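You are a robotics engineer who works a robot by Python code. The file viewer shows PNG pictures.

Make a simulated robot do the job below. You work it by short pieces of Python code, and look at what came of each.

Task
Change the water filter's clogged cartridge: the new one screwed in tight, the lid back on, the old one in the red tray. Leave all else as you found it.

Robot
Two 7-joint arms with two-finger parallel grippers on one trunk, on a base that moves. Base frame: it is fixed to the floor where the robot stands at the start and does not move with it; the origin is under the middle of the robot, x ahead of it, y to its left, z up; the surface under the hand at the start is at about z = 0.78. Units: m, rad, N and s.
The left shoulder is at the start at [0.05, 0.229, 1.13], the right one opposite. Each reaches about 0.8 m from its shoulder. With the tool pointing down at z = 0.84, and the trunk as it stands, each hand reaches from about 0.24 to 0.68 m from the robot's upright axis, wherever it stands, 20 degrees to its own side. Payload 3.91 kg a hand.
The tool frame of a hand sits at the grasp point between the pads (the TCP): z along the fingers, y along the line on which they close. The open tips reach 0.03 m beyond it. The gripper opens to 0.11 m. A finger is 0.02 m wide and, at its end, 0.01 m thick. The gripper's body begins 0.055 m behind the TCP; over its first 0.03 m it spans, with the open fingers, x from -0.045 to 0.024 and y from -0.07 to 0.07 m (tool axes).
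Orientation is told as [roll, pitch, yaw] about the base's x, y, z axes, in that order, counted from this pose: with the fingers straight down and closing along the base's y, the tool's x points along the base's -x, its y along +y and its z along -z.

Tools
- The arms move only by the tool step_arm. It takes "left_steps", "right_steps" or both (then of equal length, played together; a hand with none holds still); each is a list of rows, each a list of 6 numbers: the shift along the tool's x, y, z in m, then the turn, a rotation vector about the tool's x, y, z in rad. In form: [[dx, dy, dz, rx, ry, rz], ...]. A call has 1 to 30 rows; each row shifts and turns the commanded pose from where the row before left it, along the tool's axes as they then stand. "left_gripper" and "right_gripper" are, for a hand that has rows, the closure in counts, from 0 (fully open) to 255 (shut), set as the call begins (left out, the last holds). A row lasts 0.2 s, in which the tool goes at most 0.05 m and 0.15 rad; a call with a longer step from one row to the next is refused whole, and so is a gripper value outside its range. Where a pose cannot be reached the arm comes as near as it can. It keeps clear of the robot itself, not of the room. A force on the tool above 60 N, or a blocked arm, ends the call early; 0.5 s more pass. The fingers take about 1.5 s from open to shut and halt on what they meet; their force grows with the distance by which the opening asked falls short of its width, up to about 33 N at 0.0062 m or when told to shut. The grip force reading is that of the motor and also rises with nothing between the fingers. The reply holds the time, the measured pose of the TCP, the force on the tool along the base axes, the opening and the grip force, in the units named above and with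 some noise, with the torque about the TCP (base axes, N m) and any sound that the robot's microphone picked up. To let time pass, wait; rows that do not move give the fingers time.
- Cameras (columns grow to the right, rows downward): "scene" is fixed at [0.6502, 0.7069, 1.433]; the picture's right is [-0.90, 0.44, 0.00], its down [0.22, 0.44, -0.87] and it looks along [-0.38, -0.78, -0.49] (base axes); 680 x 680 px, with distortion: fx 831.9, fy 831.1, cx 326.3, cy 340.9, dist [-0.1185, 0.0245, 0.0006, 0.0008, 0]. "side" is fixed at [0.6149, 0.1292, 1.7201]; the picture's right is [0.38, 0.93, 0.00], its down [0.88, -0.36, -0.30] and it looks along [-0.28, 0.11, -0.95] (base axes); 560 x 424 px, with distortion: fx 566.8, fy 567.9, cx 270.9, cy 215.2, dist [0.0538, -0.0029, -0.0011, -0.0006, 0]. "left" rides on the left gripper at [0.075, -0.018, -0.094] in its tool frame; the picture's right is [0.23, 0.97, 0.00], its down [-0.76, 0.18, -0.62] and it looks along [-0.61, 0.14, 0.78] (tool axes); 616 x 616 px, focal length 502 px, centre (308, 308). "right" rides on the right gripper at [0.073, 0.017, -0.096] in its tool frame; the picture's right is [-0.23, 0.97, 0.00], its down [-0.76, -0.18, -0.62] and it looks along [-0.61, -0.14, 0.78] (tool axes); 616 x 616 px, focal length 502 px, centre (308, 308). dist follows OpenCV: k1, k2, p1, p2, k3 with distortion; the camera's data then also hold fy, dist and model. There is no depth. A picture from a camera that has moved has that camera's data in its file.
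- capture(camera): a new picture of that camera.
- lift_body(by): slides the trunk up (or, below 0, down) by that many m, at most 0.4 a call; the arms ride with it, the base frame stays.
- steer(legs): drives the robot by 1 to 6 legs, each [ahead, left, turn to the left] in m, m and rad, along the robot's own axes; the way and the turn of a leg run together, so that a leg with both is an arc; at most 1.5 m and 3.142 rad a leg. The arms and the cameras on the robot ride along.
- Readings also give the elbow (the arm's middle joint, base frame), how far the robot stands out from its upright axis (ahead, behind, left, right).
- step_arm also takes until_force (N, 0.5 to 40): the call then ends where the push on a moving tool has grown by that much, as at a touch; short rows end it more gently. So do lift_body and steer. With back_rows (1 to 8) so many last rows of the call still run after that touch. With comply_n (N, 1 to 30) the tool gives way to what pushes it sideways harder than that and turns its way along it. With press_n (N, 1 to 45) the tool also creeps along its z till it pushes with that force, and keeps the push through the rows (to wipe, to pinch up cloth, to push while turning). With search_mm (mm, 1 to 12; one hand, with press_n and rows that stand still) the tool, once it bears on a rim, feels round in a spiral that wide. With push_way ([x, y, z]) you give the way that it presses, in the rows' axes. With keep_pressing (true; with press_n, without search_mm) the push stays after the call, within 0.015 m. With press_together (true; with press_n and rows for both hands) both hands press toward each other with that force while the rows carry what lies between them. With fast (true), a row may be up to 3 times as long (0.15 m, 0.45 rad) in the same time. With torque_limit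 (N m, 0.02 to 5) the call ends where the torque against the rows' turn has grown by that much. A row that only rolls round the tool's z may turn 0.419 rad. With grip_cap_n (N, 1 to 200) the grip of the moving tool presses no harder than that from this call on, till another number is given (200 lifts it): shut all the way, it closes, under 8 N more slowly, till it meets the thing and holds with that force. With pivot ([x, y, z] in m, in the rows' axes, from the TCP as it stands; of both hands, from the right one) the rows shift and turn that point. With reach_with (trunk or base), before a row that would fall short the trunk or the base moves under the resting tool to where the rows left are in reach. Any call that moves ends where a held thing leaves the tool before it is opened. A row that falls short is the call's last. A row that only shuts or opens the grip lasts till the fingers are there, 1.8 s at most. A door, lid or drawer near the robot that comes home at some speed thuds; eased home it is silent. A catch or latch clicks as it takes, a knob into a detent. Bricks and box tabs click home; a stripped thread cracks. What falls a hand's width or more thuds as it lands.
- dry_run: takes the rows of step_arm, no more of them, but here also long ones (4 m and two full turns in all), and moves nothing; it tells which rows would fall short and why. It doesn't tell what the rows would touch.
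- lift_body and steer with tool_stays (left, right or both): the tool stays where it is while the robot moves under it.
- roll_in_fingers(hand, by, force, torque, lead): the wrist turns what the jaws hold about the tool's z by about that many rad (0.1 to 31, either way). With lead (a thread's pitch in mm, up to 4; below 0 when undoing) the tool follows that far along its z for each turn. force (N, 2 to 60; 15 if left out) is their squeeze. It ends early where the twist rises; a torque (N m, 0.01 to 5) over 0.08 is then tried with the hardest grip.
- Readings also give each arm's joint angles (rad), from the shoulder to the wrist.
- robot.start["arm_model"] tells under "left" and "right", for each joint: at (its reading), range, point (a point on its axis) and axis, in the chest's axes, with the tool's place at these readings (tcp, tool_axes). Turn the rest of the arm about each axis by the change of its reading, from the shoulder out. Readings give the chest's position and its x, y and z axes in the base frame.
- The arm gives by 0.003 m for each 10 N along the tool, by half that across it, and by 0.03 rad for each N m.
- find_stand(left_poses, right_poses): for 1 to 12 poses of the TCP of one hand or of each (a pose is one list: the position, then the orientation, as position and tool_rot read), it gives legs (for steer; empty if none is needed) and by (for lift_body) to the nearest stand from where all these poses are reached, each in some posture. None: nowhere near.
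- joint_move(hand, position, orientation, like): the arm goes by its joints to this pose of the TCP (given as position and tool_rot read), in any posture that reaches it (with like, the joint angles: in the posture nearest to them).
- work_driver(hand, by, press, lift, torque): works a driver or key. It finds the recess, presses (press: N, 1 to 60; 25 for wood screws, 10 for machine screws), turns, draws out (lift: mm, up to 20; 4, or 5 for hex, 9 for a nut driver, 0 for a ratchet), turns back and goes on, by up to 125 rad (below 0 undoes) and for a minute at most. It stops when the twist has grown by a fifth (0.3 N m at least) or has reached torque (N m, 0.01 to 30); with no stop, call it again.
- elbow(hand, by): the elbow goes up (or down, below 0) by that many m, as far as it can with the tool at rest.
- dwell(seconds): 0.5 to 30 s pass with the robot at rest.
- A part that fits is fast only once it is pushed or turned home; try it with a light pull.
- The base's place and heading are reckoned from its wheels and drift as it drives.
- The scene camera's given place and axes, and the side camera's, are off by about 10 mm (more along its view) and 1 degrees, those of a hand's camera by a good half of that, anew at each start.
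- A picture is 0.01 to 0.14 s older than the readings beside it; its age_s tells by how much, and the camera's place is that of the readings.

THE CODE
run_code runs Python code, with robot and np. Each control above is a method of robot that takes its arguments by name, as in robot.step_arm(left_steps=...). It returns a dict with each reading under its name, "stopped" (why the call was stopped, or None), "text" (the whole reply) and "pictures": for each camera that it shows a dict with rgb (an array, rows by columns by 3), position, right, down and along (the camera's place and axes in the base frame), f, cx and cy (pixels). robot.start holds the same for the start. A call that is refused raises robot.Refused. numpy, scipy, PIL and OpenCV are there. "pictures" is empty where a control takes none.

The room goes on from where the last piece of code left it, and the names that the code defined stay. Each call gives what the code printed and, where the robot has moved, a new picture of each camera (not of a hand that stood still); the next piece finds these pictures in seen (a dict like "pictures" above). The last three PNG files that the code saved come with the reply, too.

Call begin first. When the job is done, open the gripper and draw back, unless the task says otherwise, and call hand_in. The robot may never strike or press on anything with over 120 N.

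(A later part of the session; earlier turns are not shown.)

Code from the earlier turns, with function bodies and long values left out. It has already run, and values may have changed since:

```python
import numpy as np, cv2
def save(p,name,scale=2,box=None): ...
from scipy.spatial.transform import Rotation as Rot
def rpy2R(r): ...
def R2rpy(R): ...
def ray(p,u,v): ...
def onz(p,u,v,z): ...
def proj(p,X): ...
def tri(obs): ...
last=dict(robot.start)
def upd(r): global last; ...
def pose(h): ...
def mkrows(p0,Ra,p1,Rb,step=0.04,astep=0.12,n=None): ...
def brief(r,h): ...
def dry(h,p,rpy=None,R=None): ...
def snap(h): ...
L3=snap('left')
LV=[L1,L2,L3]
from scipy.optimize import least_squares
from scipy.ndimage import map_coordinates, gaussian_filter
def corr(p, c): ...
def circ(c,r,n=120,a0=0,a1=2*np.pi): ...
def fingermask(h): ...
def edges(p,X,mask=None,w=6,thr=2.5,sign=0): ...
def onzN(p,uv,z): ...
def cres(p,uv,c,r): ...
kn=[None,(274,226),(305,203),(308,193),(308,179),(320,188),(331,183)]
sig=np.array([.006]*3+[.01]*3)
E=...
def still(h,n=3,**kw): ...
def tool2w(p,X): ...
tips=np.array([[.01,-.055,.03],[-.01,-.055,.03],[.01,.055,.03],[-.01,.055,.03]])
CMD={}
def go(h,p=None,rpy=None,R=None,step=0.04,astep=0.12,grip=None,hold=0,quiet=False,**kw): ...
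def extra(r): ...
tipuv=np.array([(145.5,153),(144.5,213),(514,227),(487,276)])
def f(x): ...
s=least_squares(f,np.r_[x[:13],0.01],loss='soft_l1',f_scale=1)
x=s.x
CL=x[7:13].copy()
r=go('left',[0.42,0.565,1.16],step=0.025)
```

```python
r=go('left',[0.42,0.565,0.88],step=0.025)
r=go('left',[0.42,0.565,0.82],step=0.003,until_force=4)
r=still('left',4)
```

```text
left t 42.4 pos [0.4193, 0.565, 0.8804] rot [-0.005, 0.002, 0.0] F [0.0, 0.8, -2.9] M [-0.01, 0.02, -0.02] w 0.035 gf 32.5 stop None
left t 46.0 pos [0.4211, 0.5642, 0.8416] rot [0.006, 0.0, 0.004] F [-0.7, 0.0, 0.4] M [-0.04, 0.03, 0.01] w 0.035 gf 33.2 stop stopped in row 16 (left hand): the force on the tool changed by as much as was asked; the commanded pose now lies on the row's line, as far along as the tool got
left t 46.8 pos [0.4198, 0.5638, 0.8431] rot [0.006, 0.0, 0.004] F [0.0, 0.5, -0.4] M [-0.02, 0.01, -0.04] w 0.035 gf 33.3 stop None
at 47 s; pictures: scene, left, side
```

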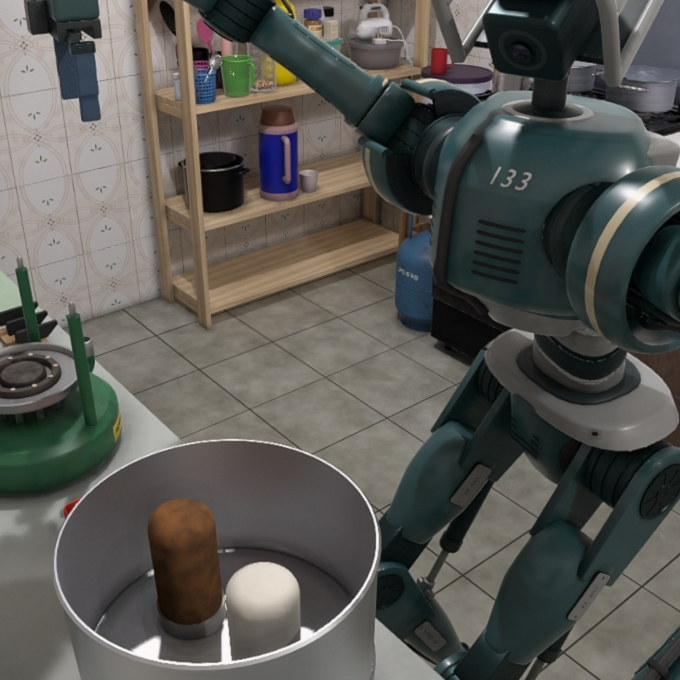

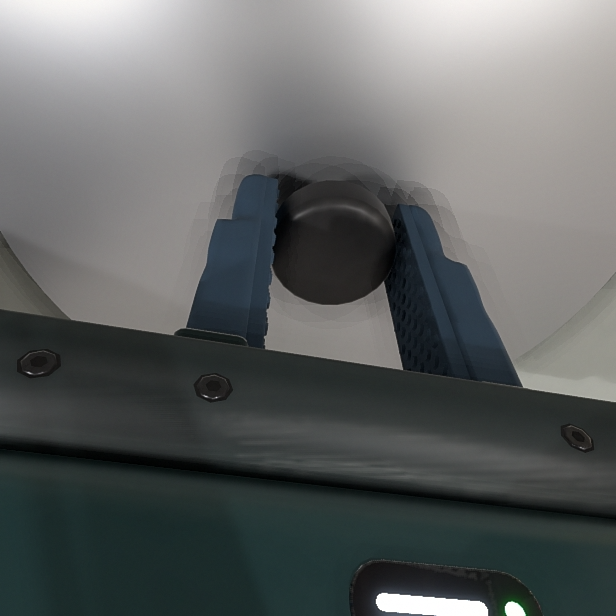

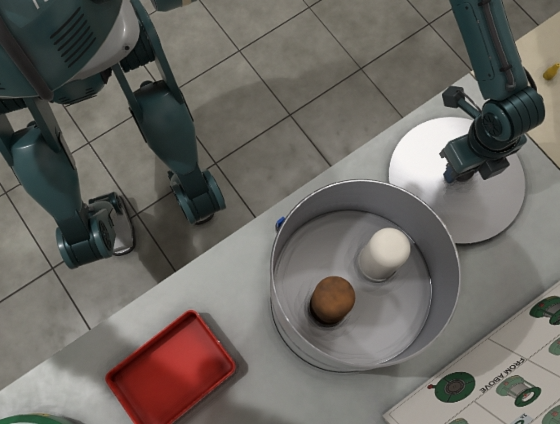

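```python
lid_down=pose('left')
r=go('left',grip=80,hold=5)
r=go('left',[0.42,0.564,0.95],[0,0,0],step=0.02,hold=2)
LIDV=snap('left')
r=go('left',[0.42,0.54,1.17],[0,0,0],step=0.04,grip=0)
r=go('left',[0.50,0.27,1.15],[0,0,0],step=0.04,hold=3)
F1=snap('left');S_open=robot.capture(camera='side')['pictures']['side'];C_open=robot.capture(camera='scene')['pictures']['scene']
r=go('left',[0.53,0.27,1.14],[0,0,-1.3],step=0.04,hold=3)
F2=snap('left')
r=go('left',[0.52,0.25,1.13],[0,0,0.9],step=0.04,hold=3)
F3=snap('left')
save(np.vstack([np.hstack([LIDV['rgb'],F1['rgb']]),np.hstack([F2['rgb'],F3['rgb']])]),'a.png',1)
```

```text
left t 48.8 pos [0.4198, 0.5638, 0.843] rot [0.006, 0.0, 0.004] F [0.2, 0.1, 0.3] M [-0.02, -0.03, 0.03] w 0.0749 gf 0.0 stop None
left t 50.6 pos [0.421, 0.5661, 0.9492] rot [-0.002, 0.003, -0.008] F [-0.2, 0.2, -0.4] M [0.01, 0.01, -0.01] w 0.0749 gf 0.1 stop None
left t 52.2 pos [0.4203, 0.5423, 1.1699] rot [-0.002, 0.001, -0.008] F [0.1, 1.0, 0.1] M [0.03, -0.02, 0.01] w 0.11 gf 0.1 stop None
left t 54.6 pos [0.4975, 0.271, 1.1511] rot [-0.002, 0.003, -0.008] F [0.2, -1.0, 0.1] M [-0.02, 0.02, -0.01] w 0.11 gf 0.0 stop None
left t 57.4 pos [0.5293, 0.2707, 1.1398] rot [-0.006, -0.005, -1.303] F [0.6, -0.7, 0.1] M [-0.01, 0.02, 0.05] w 0.11 gf 0.1 stop None
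left t 61.9 pos [0.5197, 0.2516, 1.1307] rot [-0.007, 0.007, 0.893] F [0.9, -0.6, 0.2] M [-0.01, 0.04, 0.04] w 0.11 gf 0.2 stop None
at 62 s; pictures: scene, left, side, a.png
```

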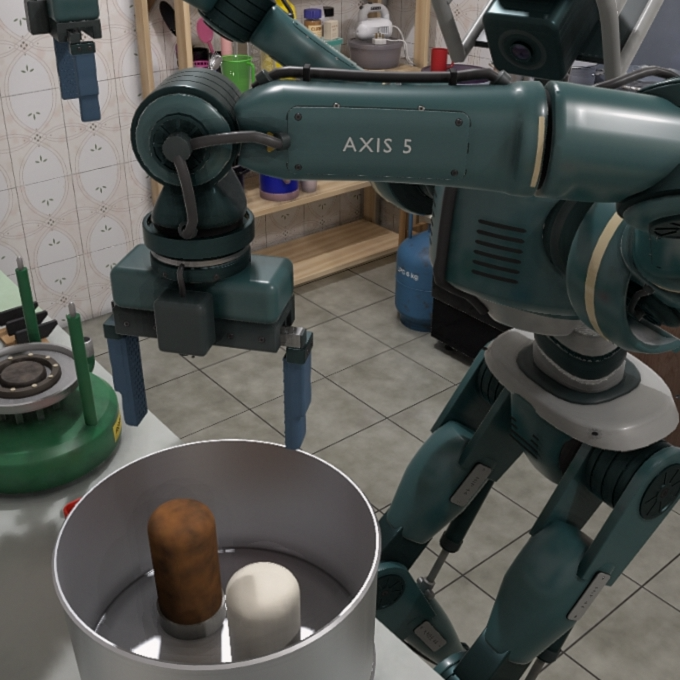

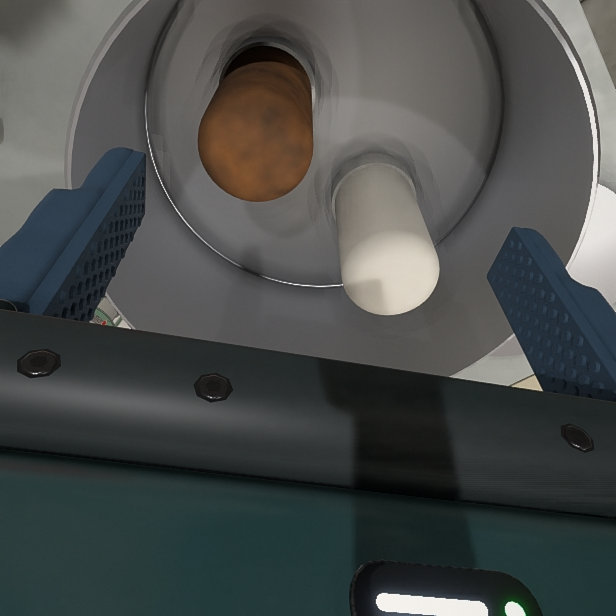

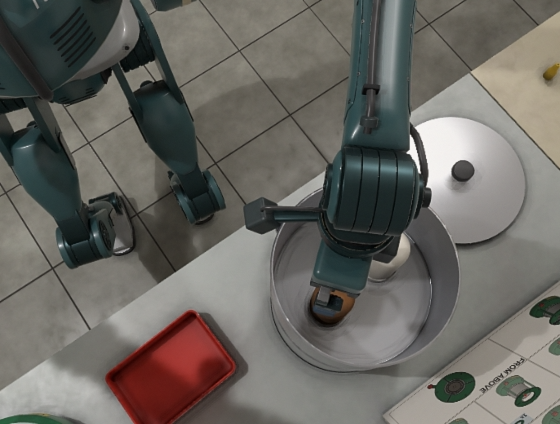

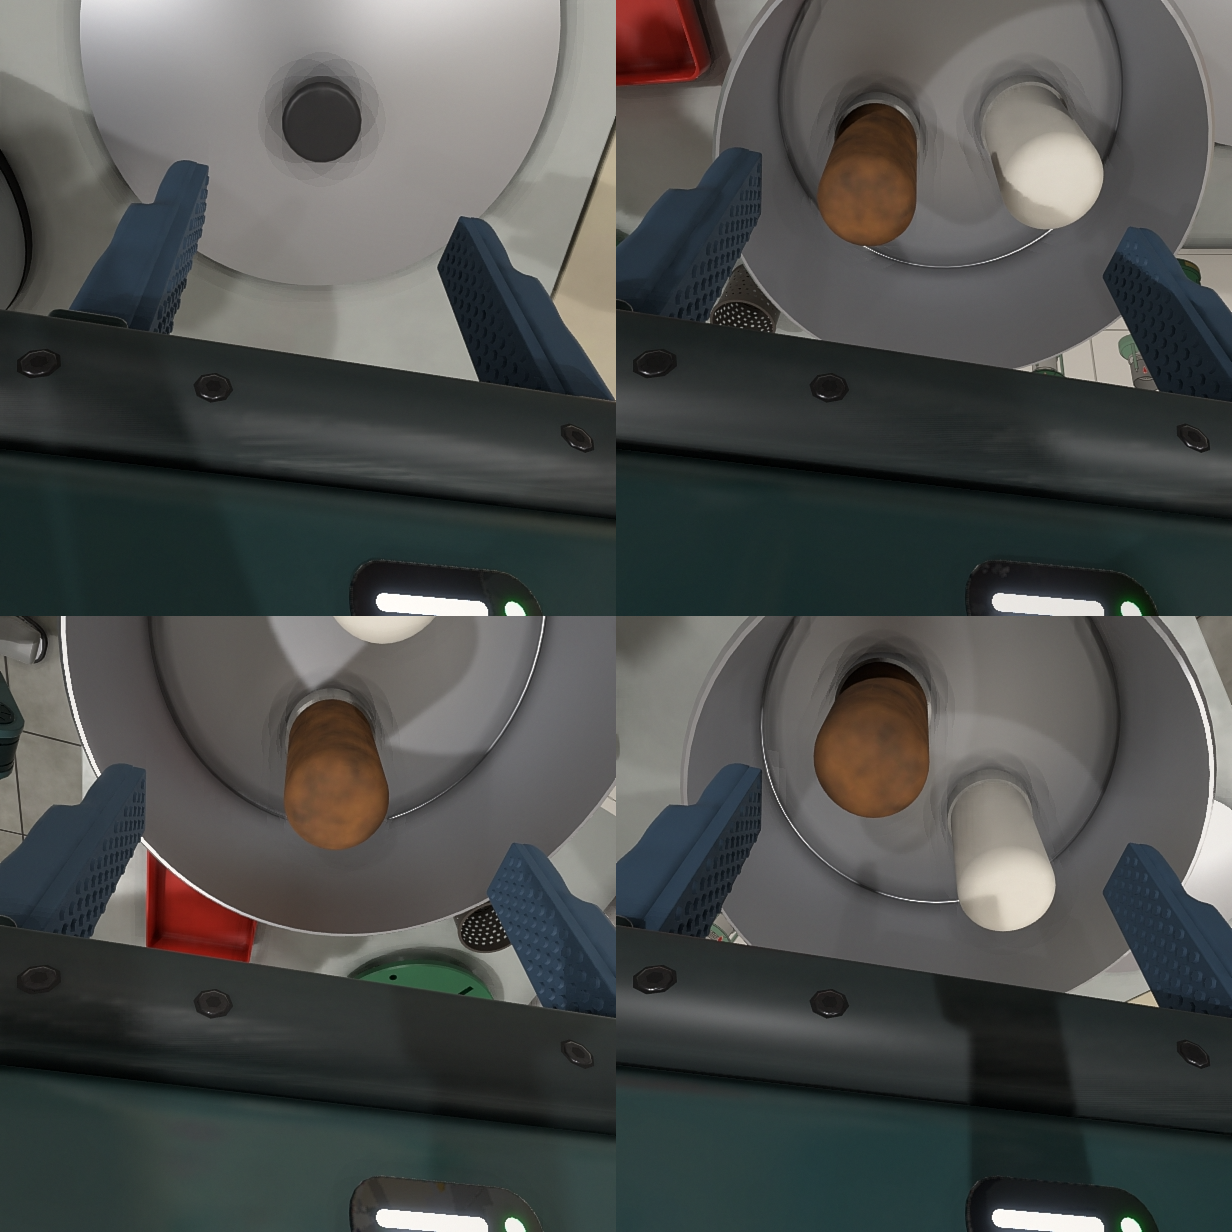

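```python
G=[corr(p,CL) for p in (F1,F2,F3)]
print('old',tri([(G[0],251,197),(G[1],336,183),(G[2],255,145)]))
print('good',tri([(G[0],435,178),(G[2],390,267)]))
# floor circle
fl={0:[(163,90),(330,267),(506,90),(200,205)],1:[(150,10),(545,5),(270,200),(400,200)],2:[(146,110),(503,105),(320,286),(180,215)]}
s=least_squares(lambda x:np.concatenate([cres(G[i],np.array(v,float),x[:3],x[3]) for i,v in fl.items()]),[.535,.29,.9,.11]);print('floor',s.x,s.fun)
rm={0:[(99,130),(597,130),(350,372)],1:[(62,10),(330,319),(170,255)],2:[(65,170),(599,140),(110,40)]}
s=least_squares(lambda x:np.concatenate([cres(G[i],np.array(v,float),x[:3],x[3]) for i,v in rm.items()]),[.535,.29,1.04,.11]);print('rim',s.x,s.fun)
print('old top',tri([(S_open,333,297),(C_open,182,512)]))
save(C_open,'a.png',4,(120,480,320,680))
save(np.hstack([F1['rgb'][40:280,180:330],F2['rgb'][40:280,260:410],F3['rgb'][0:240,180:330]]),'b.png',3.5)
```

```text
old (array([0.5485, 0.2438, 1.0141]), [0.0004, 0.0014, 0.0019])
good (array([0.5198, 0.3364, 1.0089]), [0.0002, 0.0002])
floor [0.5332 0.2885 0.9212 0.1115] [-0.9243 -0.1787  1.1113 -0.7423  1.1899 -0.8357  2.014  -2.0791  0.719
 -2.1734  0.3043  1.5643]
rim [0.5329 0.2884 1.037  0.1149] [-0.833   1.8286 -2.5118  0.7366 -0.343   2.2742  4.0056 -2.3859 -2.8726]
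old top (array([0.5391, 0.2434, 1.0253]), [0.0025, 0.0025])
at 62 s; pictures: a.png, b.png
```

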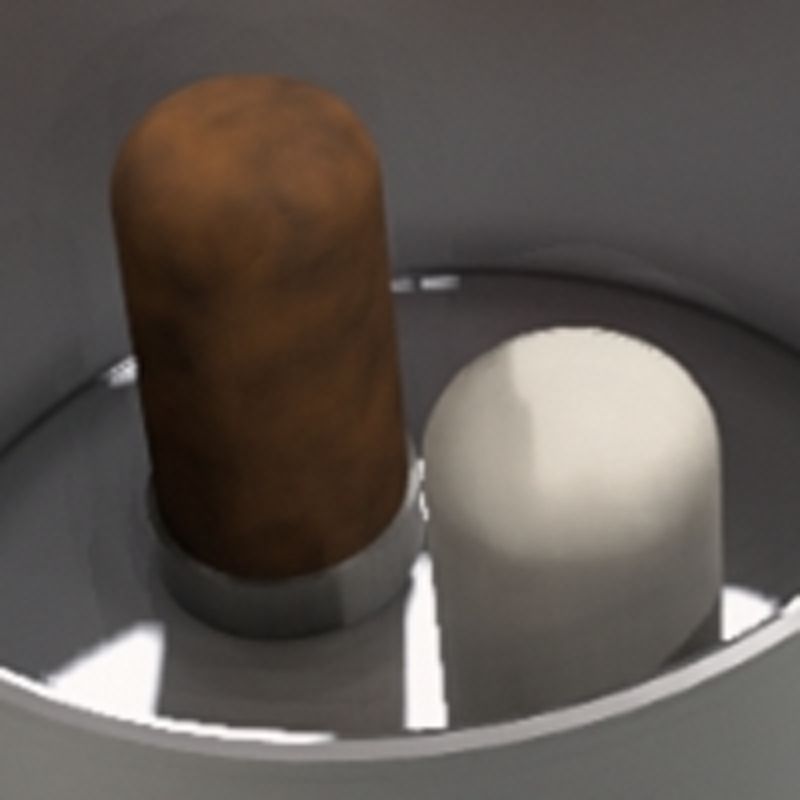

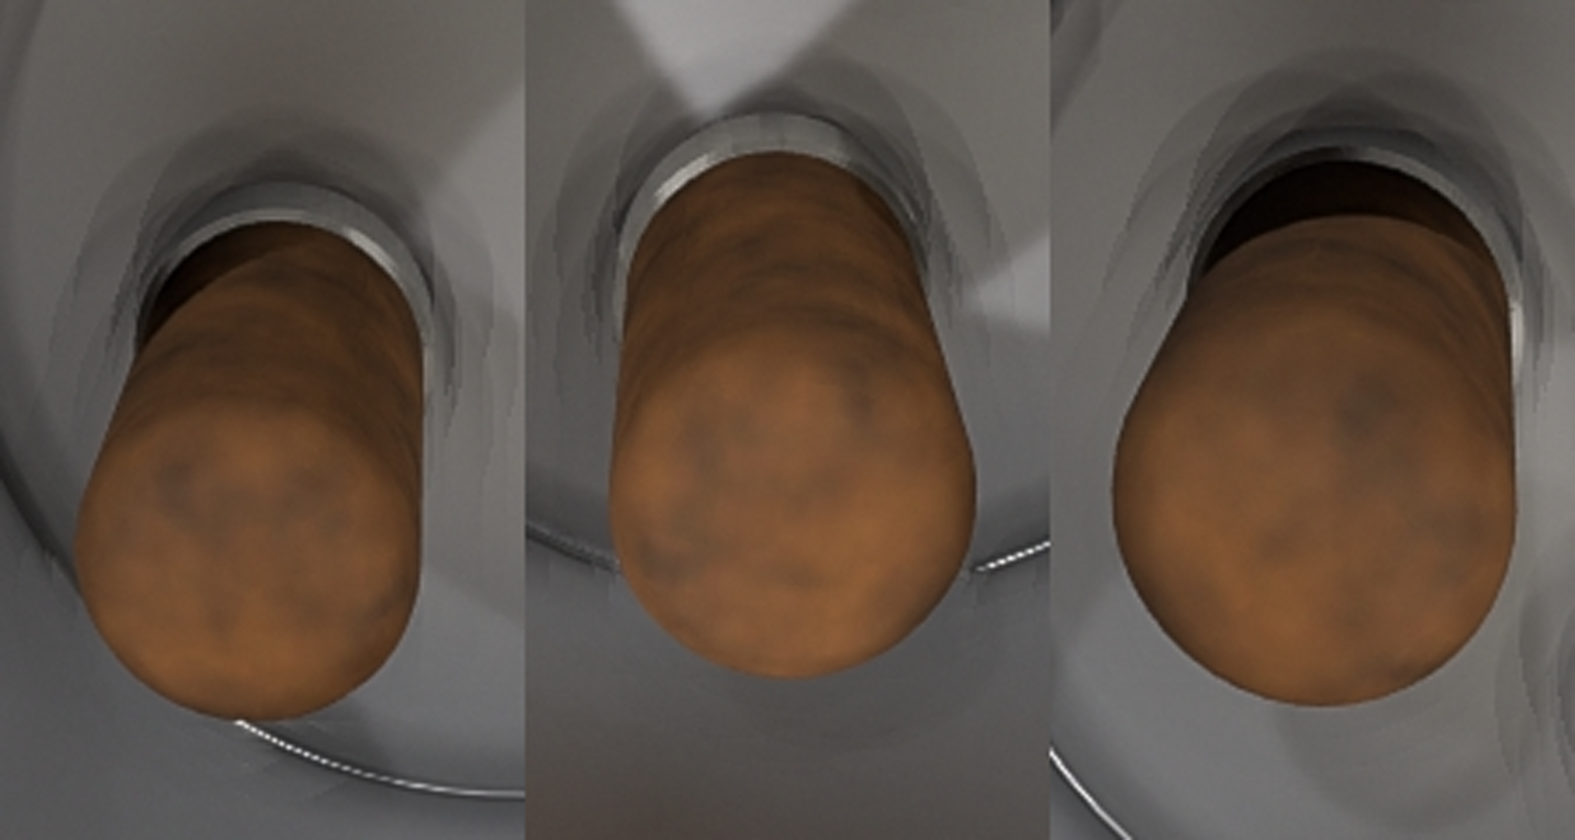

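```python
def raysN(p,uv):
    d=np.array(p['along'])[None]+((uv[:,0]-p['cx'])/p['f'])[:,None]*np.array(p['right'])+((uv[:,1]-p['cy'])/p['f'])[:,None]*np.array(p['down'])
    return np.array(p['position']),d/np.linalg.norm(d,axis=1)[:,None]
def sil(p,uv,top,rad,rr,L,ax=np.array([0,0,1.])):
    o,d=raysN(p,uv);t0=np.linalg.norm(top-o)
    def sdf(t):
        X=o+d[:,None,:]*t[...,None]-top;h=X@ax;rho=np.linalg.norm(X-h[...,None]*ax,axis=2)
        a=rho-(rad-rr);b=h+rr
        s=np.hypot(np.maximum(a,0),np.maximum(b,0))+np.minimum(np.maximum(a,b),0)-rr
        return np.maximum(s,-L-h)
    t=t0+np.linspace(-.04,.15,96)[None]+np.zeros((len(d),1))
    s=sdf(t);tb=t[np.arange(len(d)),s.argmin(1)]
    t=tb[:,None]+np.linspace(-.002,.002,21)[None]
    return sdf(t).min(1)/tb*p['f']
def brownc(p,seed):
    im=gaussian_filter(p['rgb'].astype(float),(.5,.5,0));v=(im[...,0]-im[...,2])/(im.sum(2)+10)
    from skimage import measure
    return v
def contour(m,seed):
    n,lab=cv2.connectedComponents(m.astype(np.uint8));mm=(lab==lab[seed[1],seed[0]]).astype(np.uint8)
    big=cv2.resize(mm*255,None,fx=4,fy=4,interpolation=cv2.INTER_LINEAR)>127
    c=max(cv2.findContours(big.astype(np.uint8),cv2.RETR_EXTERNAL,cv2.CHAIN_APPROX_NONE)[0],key=len)[:,0]
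    return (c[::8]+0.5)/4-0.5
def brownmask(p):
    im=gaussian_filter(p['rgb'].astype(float),(.5,.5,0));return (im[...,0]-im[...,2])/(im.sum(2)+10)>0.13
cs=[contour(brownmask(p),sd) for p,sd in zip((F1,F2,F3),[(251,197),(336,183),(255,145)])]
cs=[c[c[:,1]>c[:,1].min()+35] for c in cs]
def f(x): return np.concatenate([sil(g,c,x[:3],x[3],x[4],0.11) for g,c in zip(G,cs)]+[[(x[4]-.015)/.005]])
s=least_squares(f,[.548,.243,1.028,.025,.015],loss='soft_l1',diff_step=None,x_scale=0.001);print(s.x,np.sqrt(np.mean(s.fun**2)))
old=s.x.copy()
for g,c in zip(G,cs):
    s=least_squares(lambda x:sil(g,c,np.r_[x[:2],old[2]],old[3],old[4],.11),old[:2],x_scale=.001);print(s.x,np.sqrt(np.mean(s.fun**2)))
```

```text
[ 0.5487  0.2434  1.0195  0.0253 -0.0011] 1.6272017402089212
[0.5487 0.2438] 0.34677844774071037
[0.5465 0.2441] 0.40502066283480803
[0.5498 0.2437] 0.37586969660632874
at 62 s; pictures: none, as the robot has not moved
```

```python
r=upd(robot.lift_body(by=0.08));brief(r,'left');extra(r);CMD={}
print(r['chest position'],r['trunk travel left (down, up)'])
r=go('left',[0.5482,0.2438,1.15],[0,0,-1.57],astep=0.14,grip=95,hold=2)
r=go('left',[0.5482,0.2438,1.075],[0,0,-1.57],step=0.015,hold=3)
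print(r['text'])
```

```text
left t 63.5 pos [0.5192, 0.2498, 1.2106] rot [-0.006, 0.009, 0.892] F [0.7, -0.3, 0.1] M [0.01, -0.01, 0.04] w 0.11 gf 0.1 stop None
[0.0003, -0.0002, 1.2063] [-0.426, 0.077]
left t 67.5 pos [0.5477, 0.2451, 1.1484] rot [0.003, -0.003, -1.569] F [0.1, -0.2, 1.1] M [0.01, 0.01, 0.03] w 0.0684 gf 0.1 stop None
left t 69.3 pos [0.5472, 0.2455, 1.0756] rot [0.002, -0.002, -1.567] F [-0.2, -0.6, 0.2] M [-0.01, -0.03, 0.0] w 0.0684 gf 0.1 stop None
time: 69.3
left_position: [0.5472, 0.2455, 1.0756]
left_tool_rot: [0.002, -0.002, -1.567]
left_force: [-0.2, -0.6, 0.2]
left_mean force: [-0.06, 0.06, -0.06]
left_moment: [-0.01, -0.03, 0.0]
left_gripper_width: 0.0684
left_grip_force: 0.1
left_joint angles: [-1.147, 2.508, 1.066, 1.349, 1.957, -1.417, -0.967]
left_elbow: [0.2901, 0.3973, 1.3044]
right_position: [0.4981, -0.2503, 1.3316]
right_tool_rot: [0.001, 0.0, -0.001]
right_force: [0.9, 0.4, -0.4]
right_mean force: [0.3, -0.16, -0.33]
right_moment: [0.01, 0.02, 0.02]
right_gripper_width: 0.1102
right_grip_force: 0.0
right_joint angles: [2.313, 0.536, -1.831, 1.037, -1.08, 2.002, -2.615]
right_elbow: [0.2599, -0.3698, 1.3877]
left joints allow a turn about the tool's z of: [1.92, -4.014]
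trunk travel left (down, up): [-0.426, 0.077]
robot x, y, heading: [0.0006, -0.0009, 0.007]
stands out: [0.604, 0.295, 0.472, 0.438]
chest position: [-0.0004, -0.0003, 1.2043]
chest axes: [[1.0, 0.0, 0.0], [0.0, 1.0, 0.0], [0.0, 0.0, 1.0]]
at 69 s; pictures: scene, right, left, side
```

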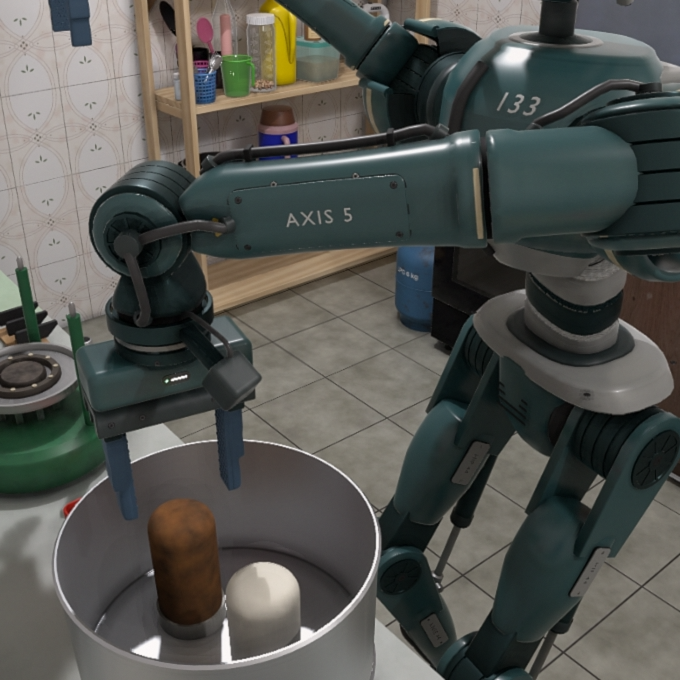

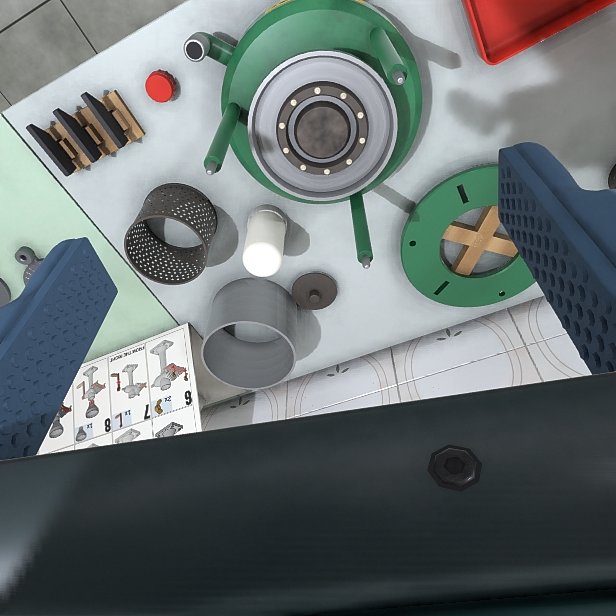

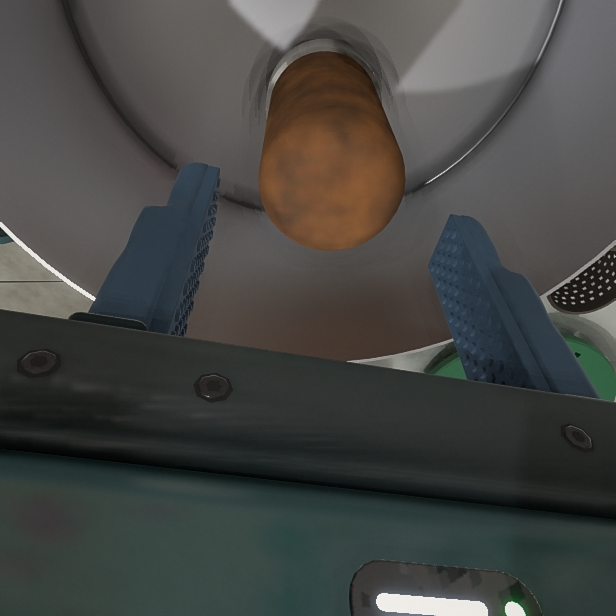

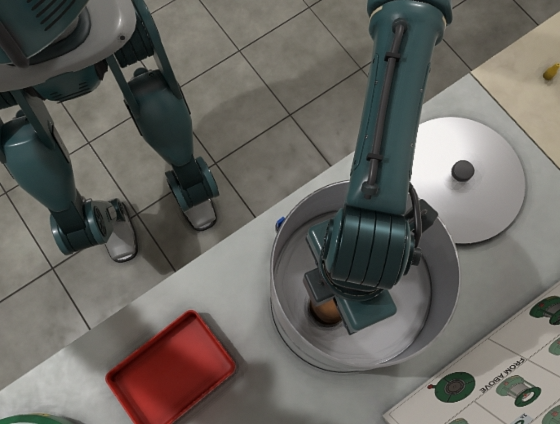

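```python
r=upd(robot.elbow(hand='left',by=-0.04));brief(r,'left');extra(r);print(r['left_joint angles'],r['left_elbow'])
print(robot.dry_run(left_steps=[[0,0,.075,0,0,0],[0,0,0,0,0,-1.5],[0,0,0,0,0,-1.5],[0,0,0,0,0,-.8]])['text'])
F4=snap('left');g=corr(F4,CL);c=contour(brownmask(F4),(330,180));c=c[c[:,1]>c[:,1].min()+35]
s=least_squares(lambda x:sil(g,c,x[:3],.0253,.012,.11),old[:3],x_scale=.001);print(s.x,np.sqrt(np.mean(s.fun**2)))
```

```text
left t 69.8 pos [0.5472, 0.2456, 1.0756] rot [0.004, -0.002, -1.567] F [-0.4, -0.1, -0.4] M [-0.01, 0.01, 0.01] w 0.0684 gf 0.0 stop None
  >> left hand out of reach, approached as far as the arm can: row 1
[-1.147, 2.506, 1.066, 1.349, 1.957, -1.417, -0.967] [0.2901, 0.3973, 1.3044]
left hand would fall short: row 1, 2, 3, 4 (row 1: joint 1, 2 at its end (1 is at the shoulder); short by 0.01 m and 0.0 rad; another posture of the arm reaches the last pose; with reach_with the robot looks for a place from which the rows are in reach)
[0.548  0.2437 1.0299] 0.3109690883839504
at 70 s; pictures: scene, side
```

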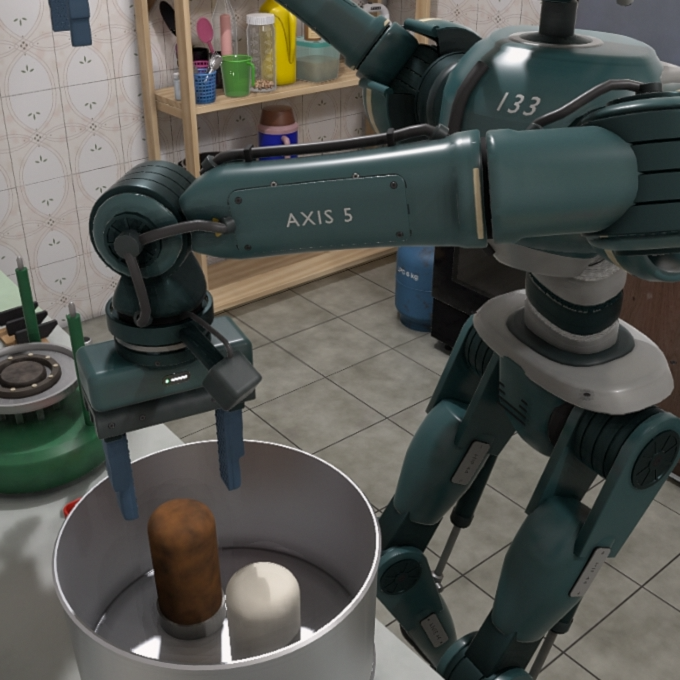

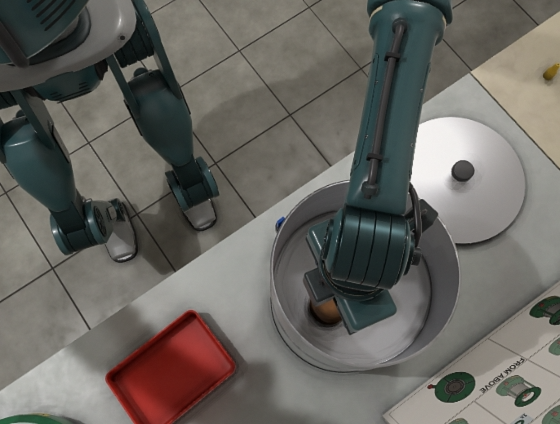

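```python
CMD={}
r=go('left',[0.53,0.25,1.2],[0,0,-1.57])
r=go('left',[0.33,0.50,1.27],[0,0,-0.5])
print(r['left_joint angles'],r['left_elbow'])
AM=robot.start['arm_model']
def fk(h,q,chest=None):
    m=AM[h];T=np.eye(4);pts=[]
    for a,p,ax,qq in zip(m['at'],m['point'],m['axis'],q):
        pts.append(T[:3,:3]@p+T[:3,3])
        R=Rot.from_rotvec(np.array(ax)/np.linalg.norm(ax)*(qq-a)).as_matrix();S=np.eye(4);S[:3,:3]=R;S[:3,3]=np.array(p)-R@p;T=T@S
    c=np.array(last['chest position']);A=np.array(last['chest axes']).T
    return c+A@(T[:3,:3]@m['tcp']+T[:3,3]),A@T[:3,:3]@np.array(m['tool_axes']).T,[c+A@p for p in pts]
q=np.array(r['left_joint angles']);q2=q.copy();q2[0]+=np.pi;q2[1]=np.pi-q[1];q2[2]-=np.pi
print(q2,fk('left',q)[0],fk('left',q2)[0],R2rpy(fk('left',q2)[1]))
for t in np.linspace(0,1,6):
    a=fk('left',q+(q2-q)*t);print(a[0],a[2][3])
```

```text
left t 71.1 pos [0.5307, 0.2483, 1.2003] rot [-0.001, 0.0, -1.566] F [-0.1, 0.0, -0.1] M [0.0, 0.01, 0.01] w 0.0684 gf 0.1 stop None
left t 73.4 pos [0.3328, 0.4987, 1.2734] rot [0.002, 0.004, -0.503] F [-0.2, 0.9, 0.7] M [-0.03, -0.02, -0.04] w 0.0684 gf 0.0 stop None
[0.056, 1.967, 0.38, 1.534, 1.986, -1.993, -0.384] [0.0615, 0.5125, 1.3331]
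[ 3.1976  1.1746 -2.7616  1.534   1.986  -1.993  -0.384 ] [0.3312 0.4983 1.2733] [0.3312 0.4983 1.2733] [ 0.0012  0.0029 -0.5028]
[0.3312 0.4983 1.2733] [0.0607 0.5121 1.3336]
[0.2935 0.54   1.2191] [0.0211 0.5314 1.2714]
[0.3159 0.5192 1.1712] [0.0436 0.5392 1.221 ]
[0.3563 0.4762 1.1729] [0.0902 0.5364 1.2236]
[0.3696 0.461  1.2158] [0.1067 0.5262 1.2758]
[0.3312 0.4983 1.2733] [0.0607 0.512  1.3337]
at 73 s; pictures: scene, left, side
```

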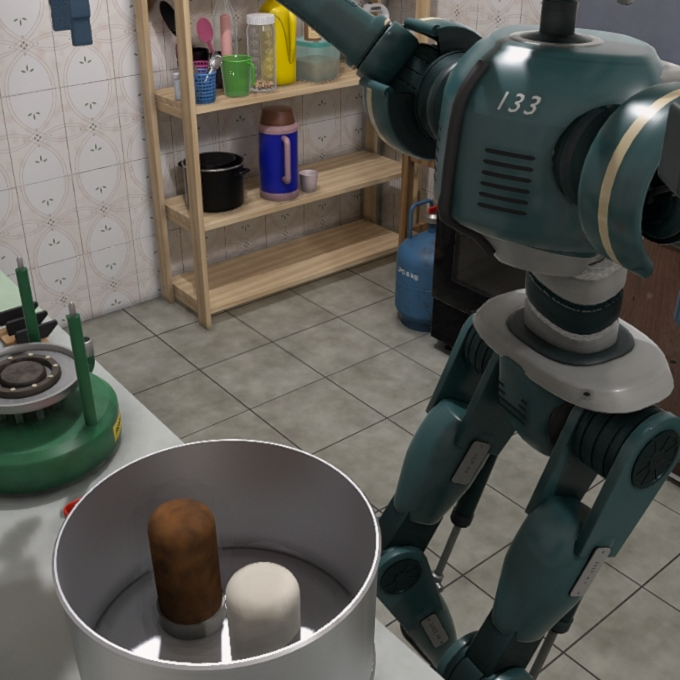

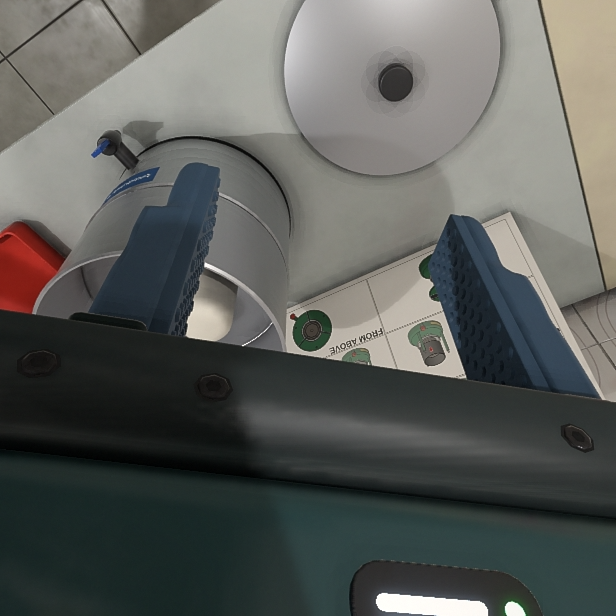

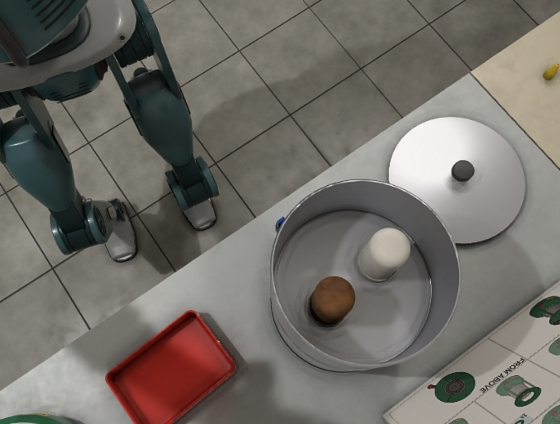

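```python
def ik(h,p,R,q0,w=0.02):
    rg=np.array(AM[h]['range'])
    def f(q):
        a,b,_=fk(h,q);return np.r_[(a-p)*10,Rot.from_matrix(b.T@R).as_rotvec()*3,(q-q0)*w]
    s=least_squares(f,np.clip(q0,rg[:,0]+.06,rg[:,1]-.06),bounds=(rg[:,0]+.05,rg[:,1]-.05));return s.x,np.linalg.norm(s.fun[:6])
pt=np.array([0.38,0.45,1.21])
qt,e=ik('left',pt,rpy2R([0,0,-0.5]),np.array([1.9,0.9,-1.7,1.5,1.9,-1.7,-0.3]));print(qt,e)
for t in np.linspace(0,1,8):
    a=fk('left',q+(qt-q)*t);print(a[0],a[2][3],R2rpy(a[1]))
```

```text
[ 2.5409  1.3029 -2.1058  1.6541  1.8446 -1.9571 -0.162 ] 0.0005283537233494608
[0.3312 0.4983 1.2733] [0.0607 0.5121 1.3336] [ 0.0012  0.0029 -0.5028]
[0.3035 0.5302 1.2431] [0.0306 0.5248 1.2991] [-0.0756 -0.0548 -0.379 ]
[0.2975 0.5377 1.2054] [0.0232 0.5337 1.2606] [-0.1702 -0.0961 -0.3241]
[0.3114 0.5247 1.1746] [0.0362 0.5384 1.2298] [-0.2433 -0.1187 -0.3339]
[0.3361 0.4992 1.1601] [0.0622 0.5392 1.2152] [-0.2662 -0.1222 -0.3901]
[0.3606 0.4718 1.1635] [0.0907 0.5365 1.221 ] [-0.2278 -0.1021 -0.4618]
[0.3768 0.4528 1.1816] [0.1108 0.5309 1.2454] [-0.1335 -0.0573 -0.5102]
[0.38 0.45 1.21] [0.1134 0.5233 1.282 ] [ 0.     -0.0001 -0.5   ]
at 73 s; pictures: none, as the robot has not moved
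```

```python
try:
    r=upd(robot.joint_move(hand='left',position=list(map(float,pt)),orientation=[0,0,-0.5],like=list(map(float,qt))));brief(r,'left');extra(r);print(r['left_joint angles'],r['left_elbow'])
    CMD={'left':(pt,rpy2R([0,0,-0.5]))}
    r=go('left',[0.548,0.2437,1.15],[0,0,-1.57],hold=1)
    r=go('left',[0.548,0.2437,1.075],step=0.015,hold=3)
    print(r['text'])
    print(robot.dry_run(left_steps=[[0,0,.075,0,0,0],[0,0,0,0,0,-1.5],[0,0,0,0,0,-1.5],[0,0,0,0,0,-.8]])['text'])
except robot.Refused as e: print('refused',e)
```

```text
left t 78.5 pos [0.3802, 0.4491, 1.2102] rot [0.0, -0.006, -0.498] F [0.2, 0.4, -0.3] M [0.01, -0.01, 0.02] w 0.0684 gf 0.0 stop None
[2.456, 1.318, -1.991, 1.656, 1.826, -1.986, -0.15] [0.1158, 0.5232, 1.2732]
left t 80.9 pos [0.5481, 0.2452, 1.1492] rot [-0.003, -0.001, -1.565] F [0.0, 0.7, 0.4] M [-0.01, -0.01, 0.0] w 0.0684 gf 0.1 stop None
left t 82.5 pos [0.5479, 0.2454, 1.0754] rot [-0.002, -0.001, -1.565] F [-0.5, -0.1, 0.4] M [-0.04, 0.03, -0.01] w 0.0684 gf 0.1 stop None
time: 82.5
left_position: [0.5479, 0.2454, 1.0754]
left_tool_rot: [-0.002, -0.001, -1.565]
left_force: [-0.5, -0.1, 0.4]
left_mean force: [0.07, 0.12, -0.1]
left_moment: [-0.04, 0.03, -0.01]
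left_gripper_width: 0.0684
left_grip_force: 0.1
left_joint angles: [1.927, 0.654, -1.963, 1.346, 1.887, -1.475, -0.944]
left_elbow: [0.2938, 0.4024, 1.2876]
right_position: [0.498, -0.2501, 1.3321]
right_tool_rot: [0.001, 0.0, -0.001]
right_force: [-0.2, 0.6, 0.0]
right_mean force: [0.14, 0.0, -0.43]
right_moment: [0.0, 0.0, -0.02]
right_gripper_width: 0.1102
right_grip_force: 0.0
right_joint angles: [2.314, 0.534, -1.836, 1.037, -1.077, 2.0, -2.616]
right_elbow: [0.2587, -0.3691, 1.3886]
left joints allow a turn about the tool's z of: [2.094, -4.014]
trunk travel left (down, up): [-0.426, 0.077]
robot x, y, heading: [0.0006, -0.0009, 0.007]
stands out: [0.604, 0.295, 0.474, 0.438]
chest position: [-0.0005, 0.0002, 1.2053]
chest axes: [[1.0, 0.0, 0.0], [0.0, 1.0, 0.0], [0.0, 0.0, 1.0]]
every row is in reach
at 83 s; pictures: scene, left, side
```

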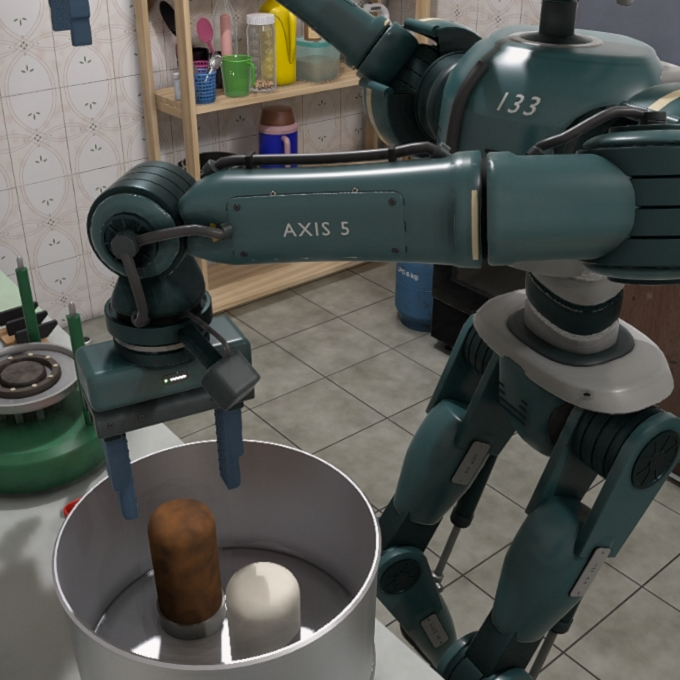

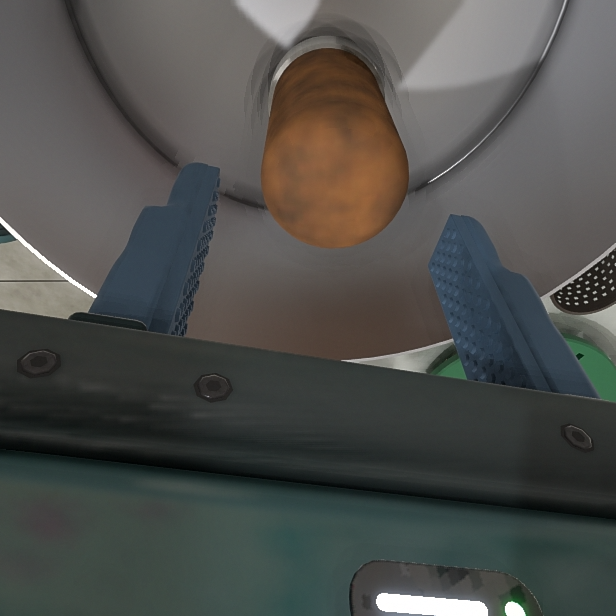

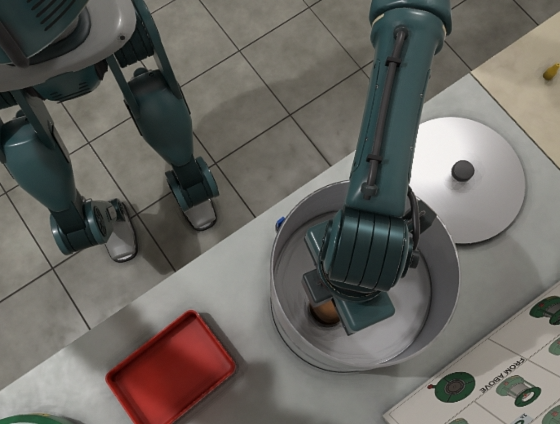

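```python
def adj(h,p,rpy=None,n=2,tol=0.0005,**kw):
    # nudge till the measured pose is at p; keeps CMD as "equivalent" command
    Rb=rpy2R(rpy) if rpy is not None else None
    for i in range(n):
        p0,Ra=pose(h);d=np.array(p)-p0
        if np.linalg.norm(d)<tol: break
        rv=Rot.from_matrix(Ra.T@Rb).as_rotvec()*0.6 if Rb is not None else np.zeros(3)
        r=upd(robot.step_arm(**{h+'_steps':[list(map(float,np.r_[Ra.T@d*0.8,rv]))]+[[0.]*6]*2},**kw))
    CMD[h]=(np.array(p,float),Rb if Rb is not None else pose(h)[1])
    brief(last,h)
def fitcart(p,C,seed,x0,maskf=brownmask,ex=None):
    g=corr(p,C);c=contour(maskf(p),seed);c=c[c[:,1]>c[:,1].min()+35]
    if ex is not None: c=c[ex(c)]
    s=least_squares(lambda x:sil(g,c,x[:3],.0253,.012,.11),x0,x_scale=.001,loss='soft_l1');print('fit',s.x,np.sqrt(np.mean(s.fun**2)),'in tool',p['tR'].T@(s.x-p['tp']))
    return s.x
fitcart(snap('left'),CL,(330,180),old[:3])
adj('left',[0.548,0.2437,1.075],[0,0,-1.57])
r=go('left',[0.548,0.2437,1.004],step=0.005,until_force=5)
r=still('left',3)
F5=snap('left')
fitcart(F5,CL,(330,250),old[:3],ex=lambda c:c[:,1]<330)
```

```text
fit [0.5475 0.244  1.0305] 0.3310961959210244 in tool [-0.0014 -0.0003  0.0449]
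left t 83.9 pos [0.5475, 0.2434, 1.0744] rot [-0.002, -0.001, -1.574] F [0.6, 0.5, 0.7] M [0.02, 0.01, -0.02] w 0.0684 gf 0.1 stop None
left t 87.4 pos [0.5481, 0.244, 1.0029] rot [-0.004, -0.001, -1.574] F [-0.2, -0.6, 0.5] M [0.03, 0.03, 0.02] w 0.0684 gf 0.1 stop None
left t 88.0 pos [0.5486, 0.2434, 1.0038] rot [-0.002, -0.001, -1.574] F [0.0, 0.0, -0.9] M [0.01, -0.01, 0.02] w 0.0684 gf 0.0 stop None
fit [0.5474 0.2444 1.0297] 0.6207020030050644 in tool [ 0.001  -0.0012 -0.0259]
at 88 s; pictures: scene, left, side
```

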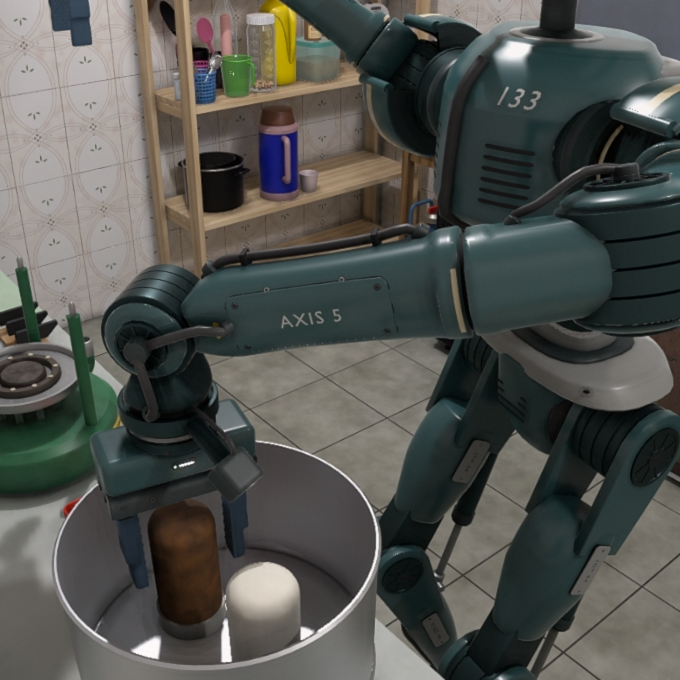

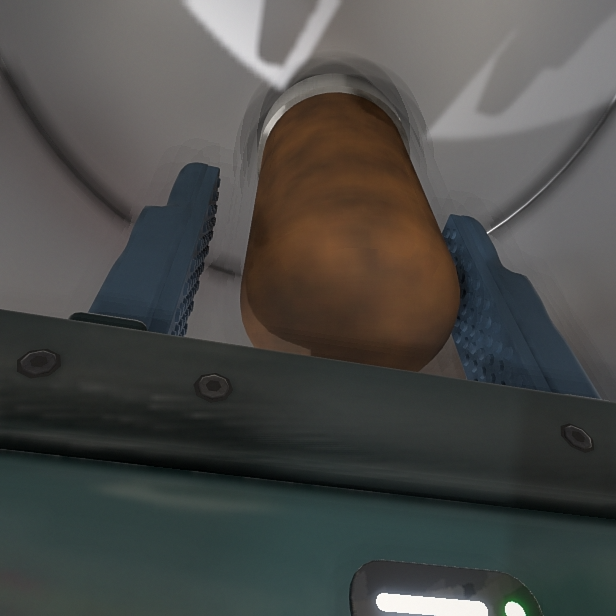

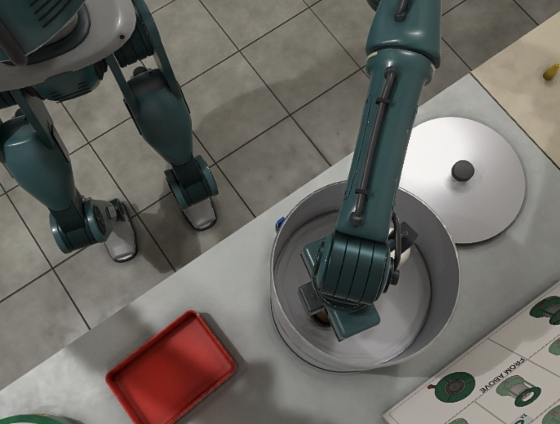

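```python
def mf(h,n=5):
    r=upd(robot.step_arm(**{h+'_steps':[[0.]*6]*n}));print('   mean',r.get(h+'_mean force'),'pos',r[h+'_position'],'rot',r[h+'_tool_rot'],'M',r[h+'_moment'],'w',r[h+'_gripper_width'],r[h+'_grip_force']);extra(r);return r
r=go('left',grip=255,hold=5,grip_cap_n=12)
r=mf('left');F6=snap('left')
r=go('left',grip=108,hold=3)
r=go('left',rpy=[0,0,-3.14],hold=2)
r=mf('left');F7=snap('left')
fitcart(F7,CL,(330,250),old[:3],ex=lambda c:c[:,1]<330)
```

```text
left t 90.8 pos [0.5503, 0.2425, 1.0042] rot [0.004, -0.003, -1.572] F [6.3, -0.6, 0.0] M [-0.02, 0.11, -0.02] w 0.0514 gf 10.0 stop None
   mean [6.32, -0.45, -0.36] pos [0.5503, 0.2425, 1.0042] rot [0.004, -0.003, -1.572] M [0.01, 0.1, -0.02] w 0.0514 9.8
left t 93.5 pos [0.5491, 0.2441, 1.0024] rot [0.002, -0.003, -1.572] F [1.0, 0.3, 0.2] M [0.04, -0.01, -0.04] w 0.0632 gf 0.0 stop None
left t 96.9 pos [0.5472, 0.2446, 1.0025] rot [0.0, 0.001, -3.14] F [-0.7, 0.2, 0.0] M [0.03, 0.0, 0.01] w 0.0632 gf 0.1 stop None
   mean [-0.22, -0.08, 0.11] pos [0.5472, 0.2445, 1.0021] rot [0.0, 0.001, -3.138] M [0.0, 0.02, -0.02] w 0.0632 0.1
fit [0.5484 0.2444 1.0278] 0.5822492360566852 in tool [ 0.0012  0.0001 -0.0257]
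at 98 s; pictures: scene, left, side
```

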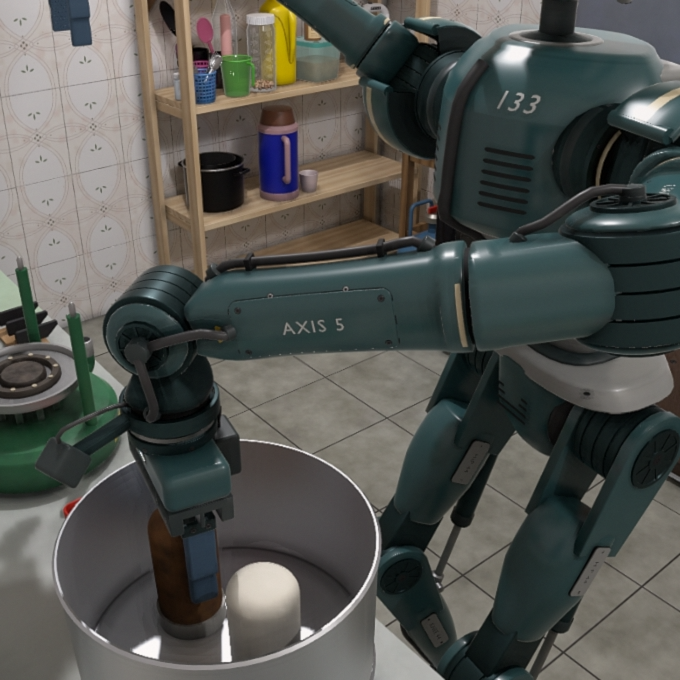

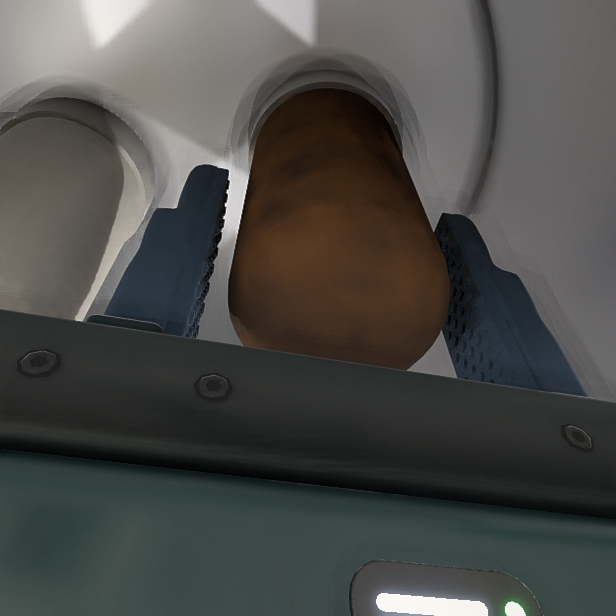

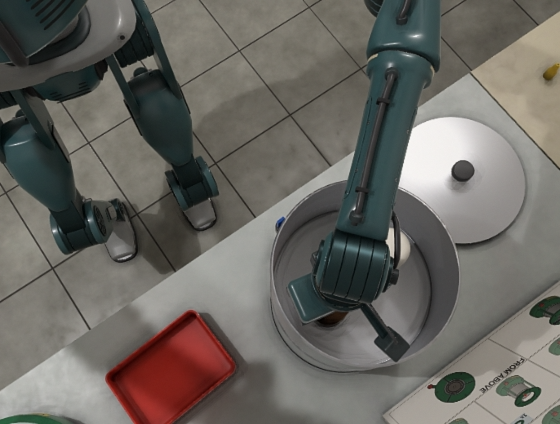

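```python
fitcart(F6,CL,(330,250),old[:3],ex=lambda c:c[:,1]<330)
adj('left',[0.5503,0.2443,1.002],[0,0,-3.14])
r=go('left',grip=255,hold=5,grip_cap_n=15)
r=mf('left');F8=snap('left')
fitcart(F8,CL,(330,250),old[:3],ex=lambda c:c[:,1]<330)
```

```text
fit [0.5472 0.2442 1.0287] 0.8038344222921548 in tool [ 0.0016 -0.003  -0.0245]
left t 99.3 pos [0.5518, 0.2434, 1.0022] rot [-0.001, 0.001, 3.136] F [-0.4, -0.5, -0.1] M [-0.02, 0.01, 0.02] w 0.0632 gf 0.1 stop None
left t 101.5 pos [0.5508, 0.2443, 1.0023] rot [0.0, 0.002, 3.139] F [0.5, 1.7, 1.0] M [-0.01, 0.03, 0.0] w 0.0514 gf 12.6 stop None
   mean [0.99, 2.29, 0.32] pos [0.5508, 0.2443, 1.0023] rot [0.0, 0.002, 3.139] M [0.01, 0.03, 0.0] w 0.0514 12.3
fit [0.548  0.2459 1.0274] 0.9834523467530268 in tool [-0.0027 -0.0016 -0.0251]
at 103 s; pictures: scene, left, side
```

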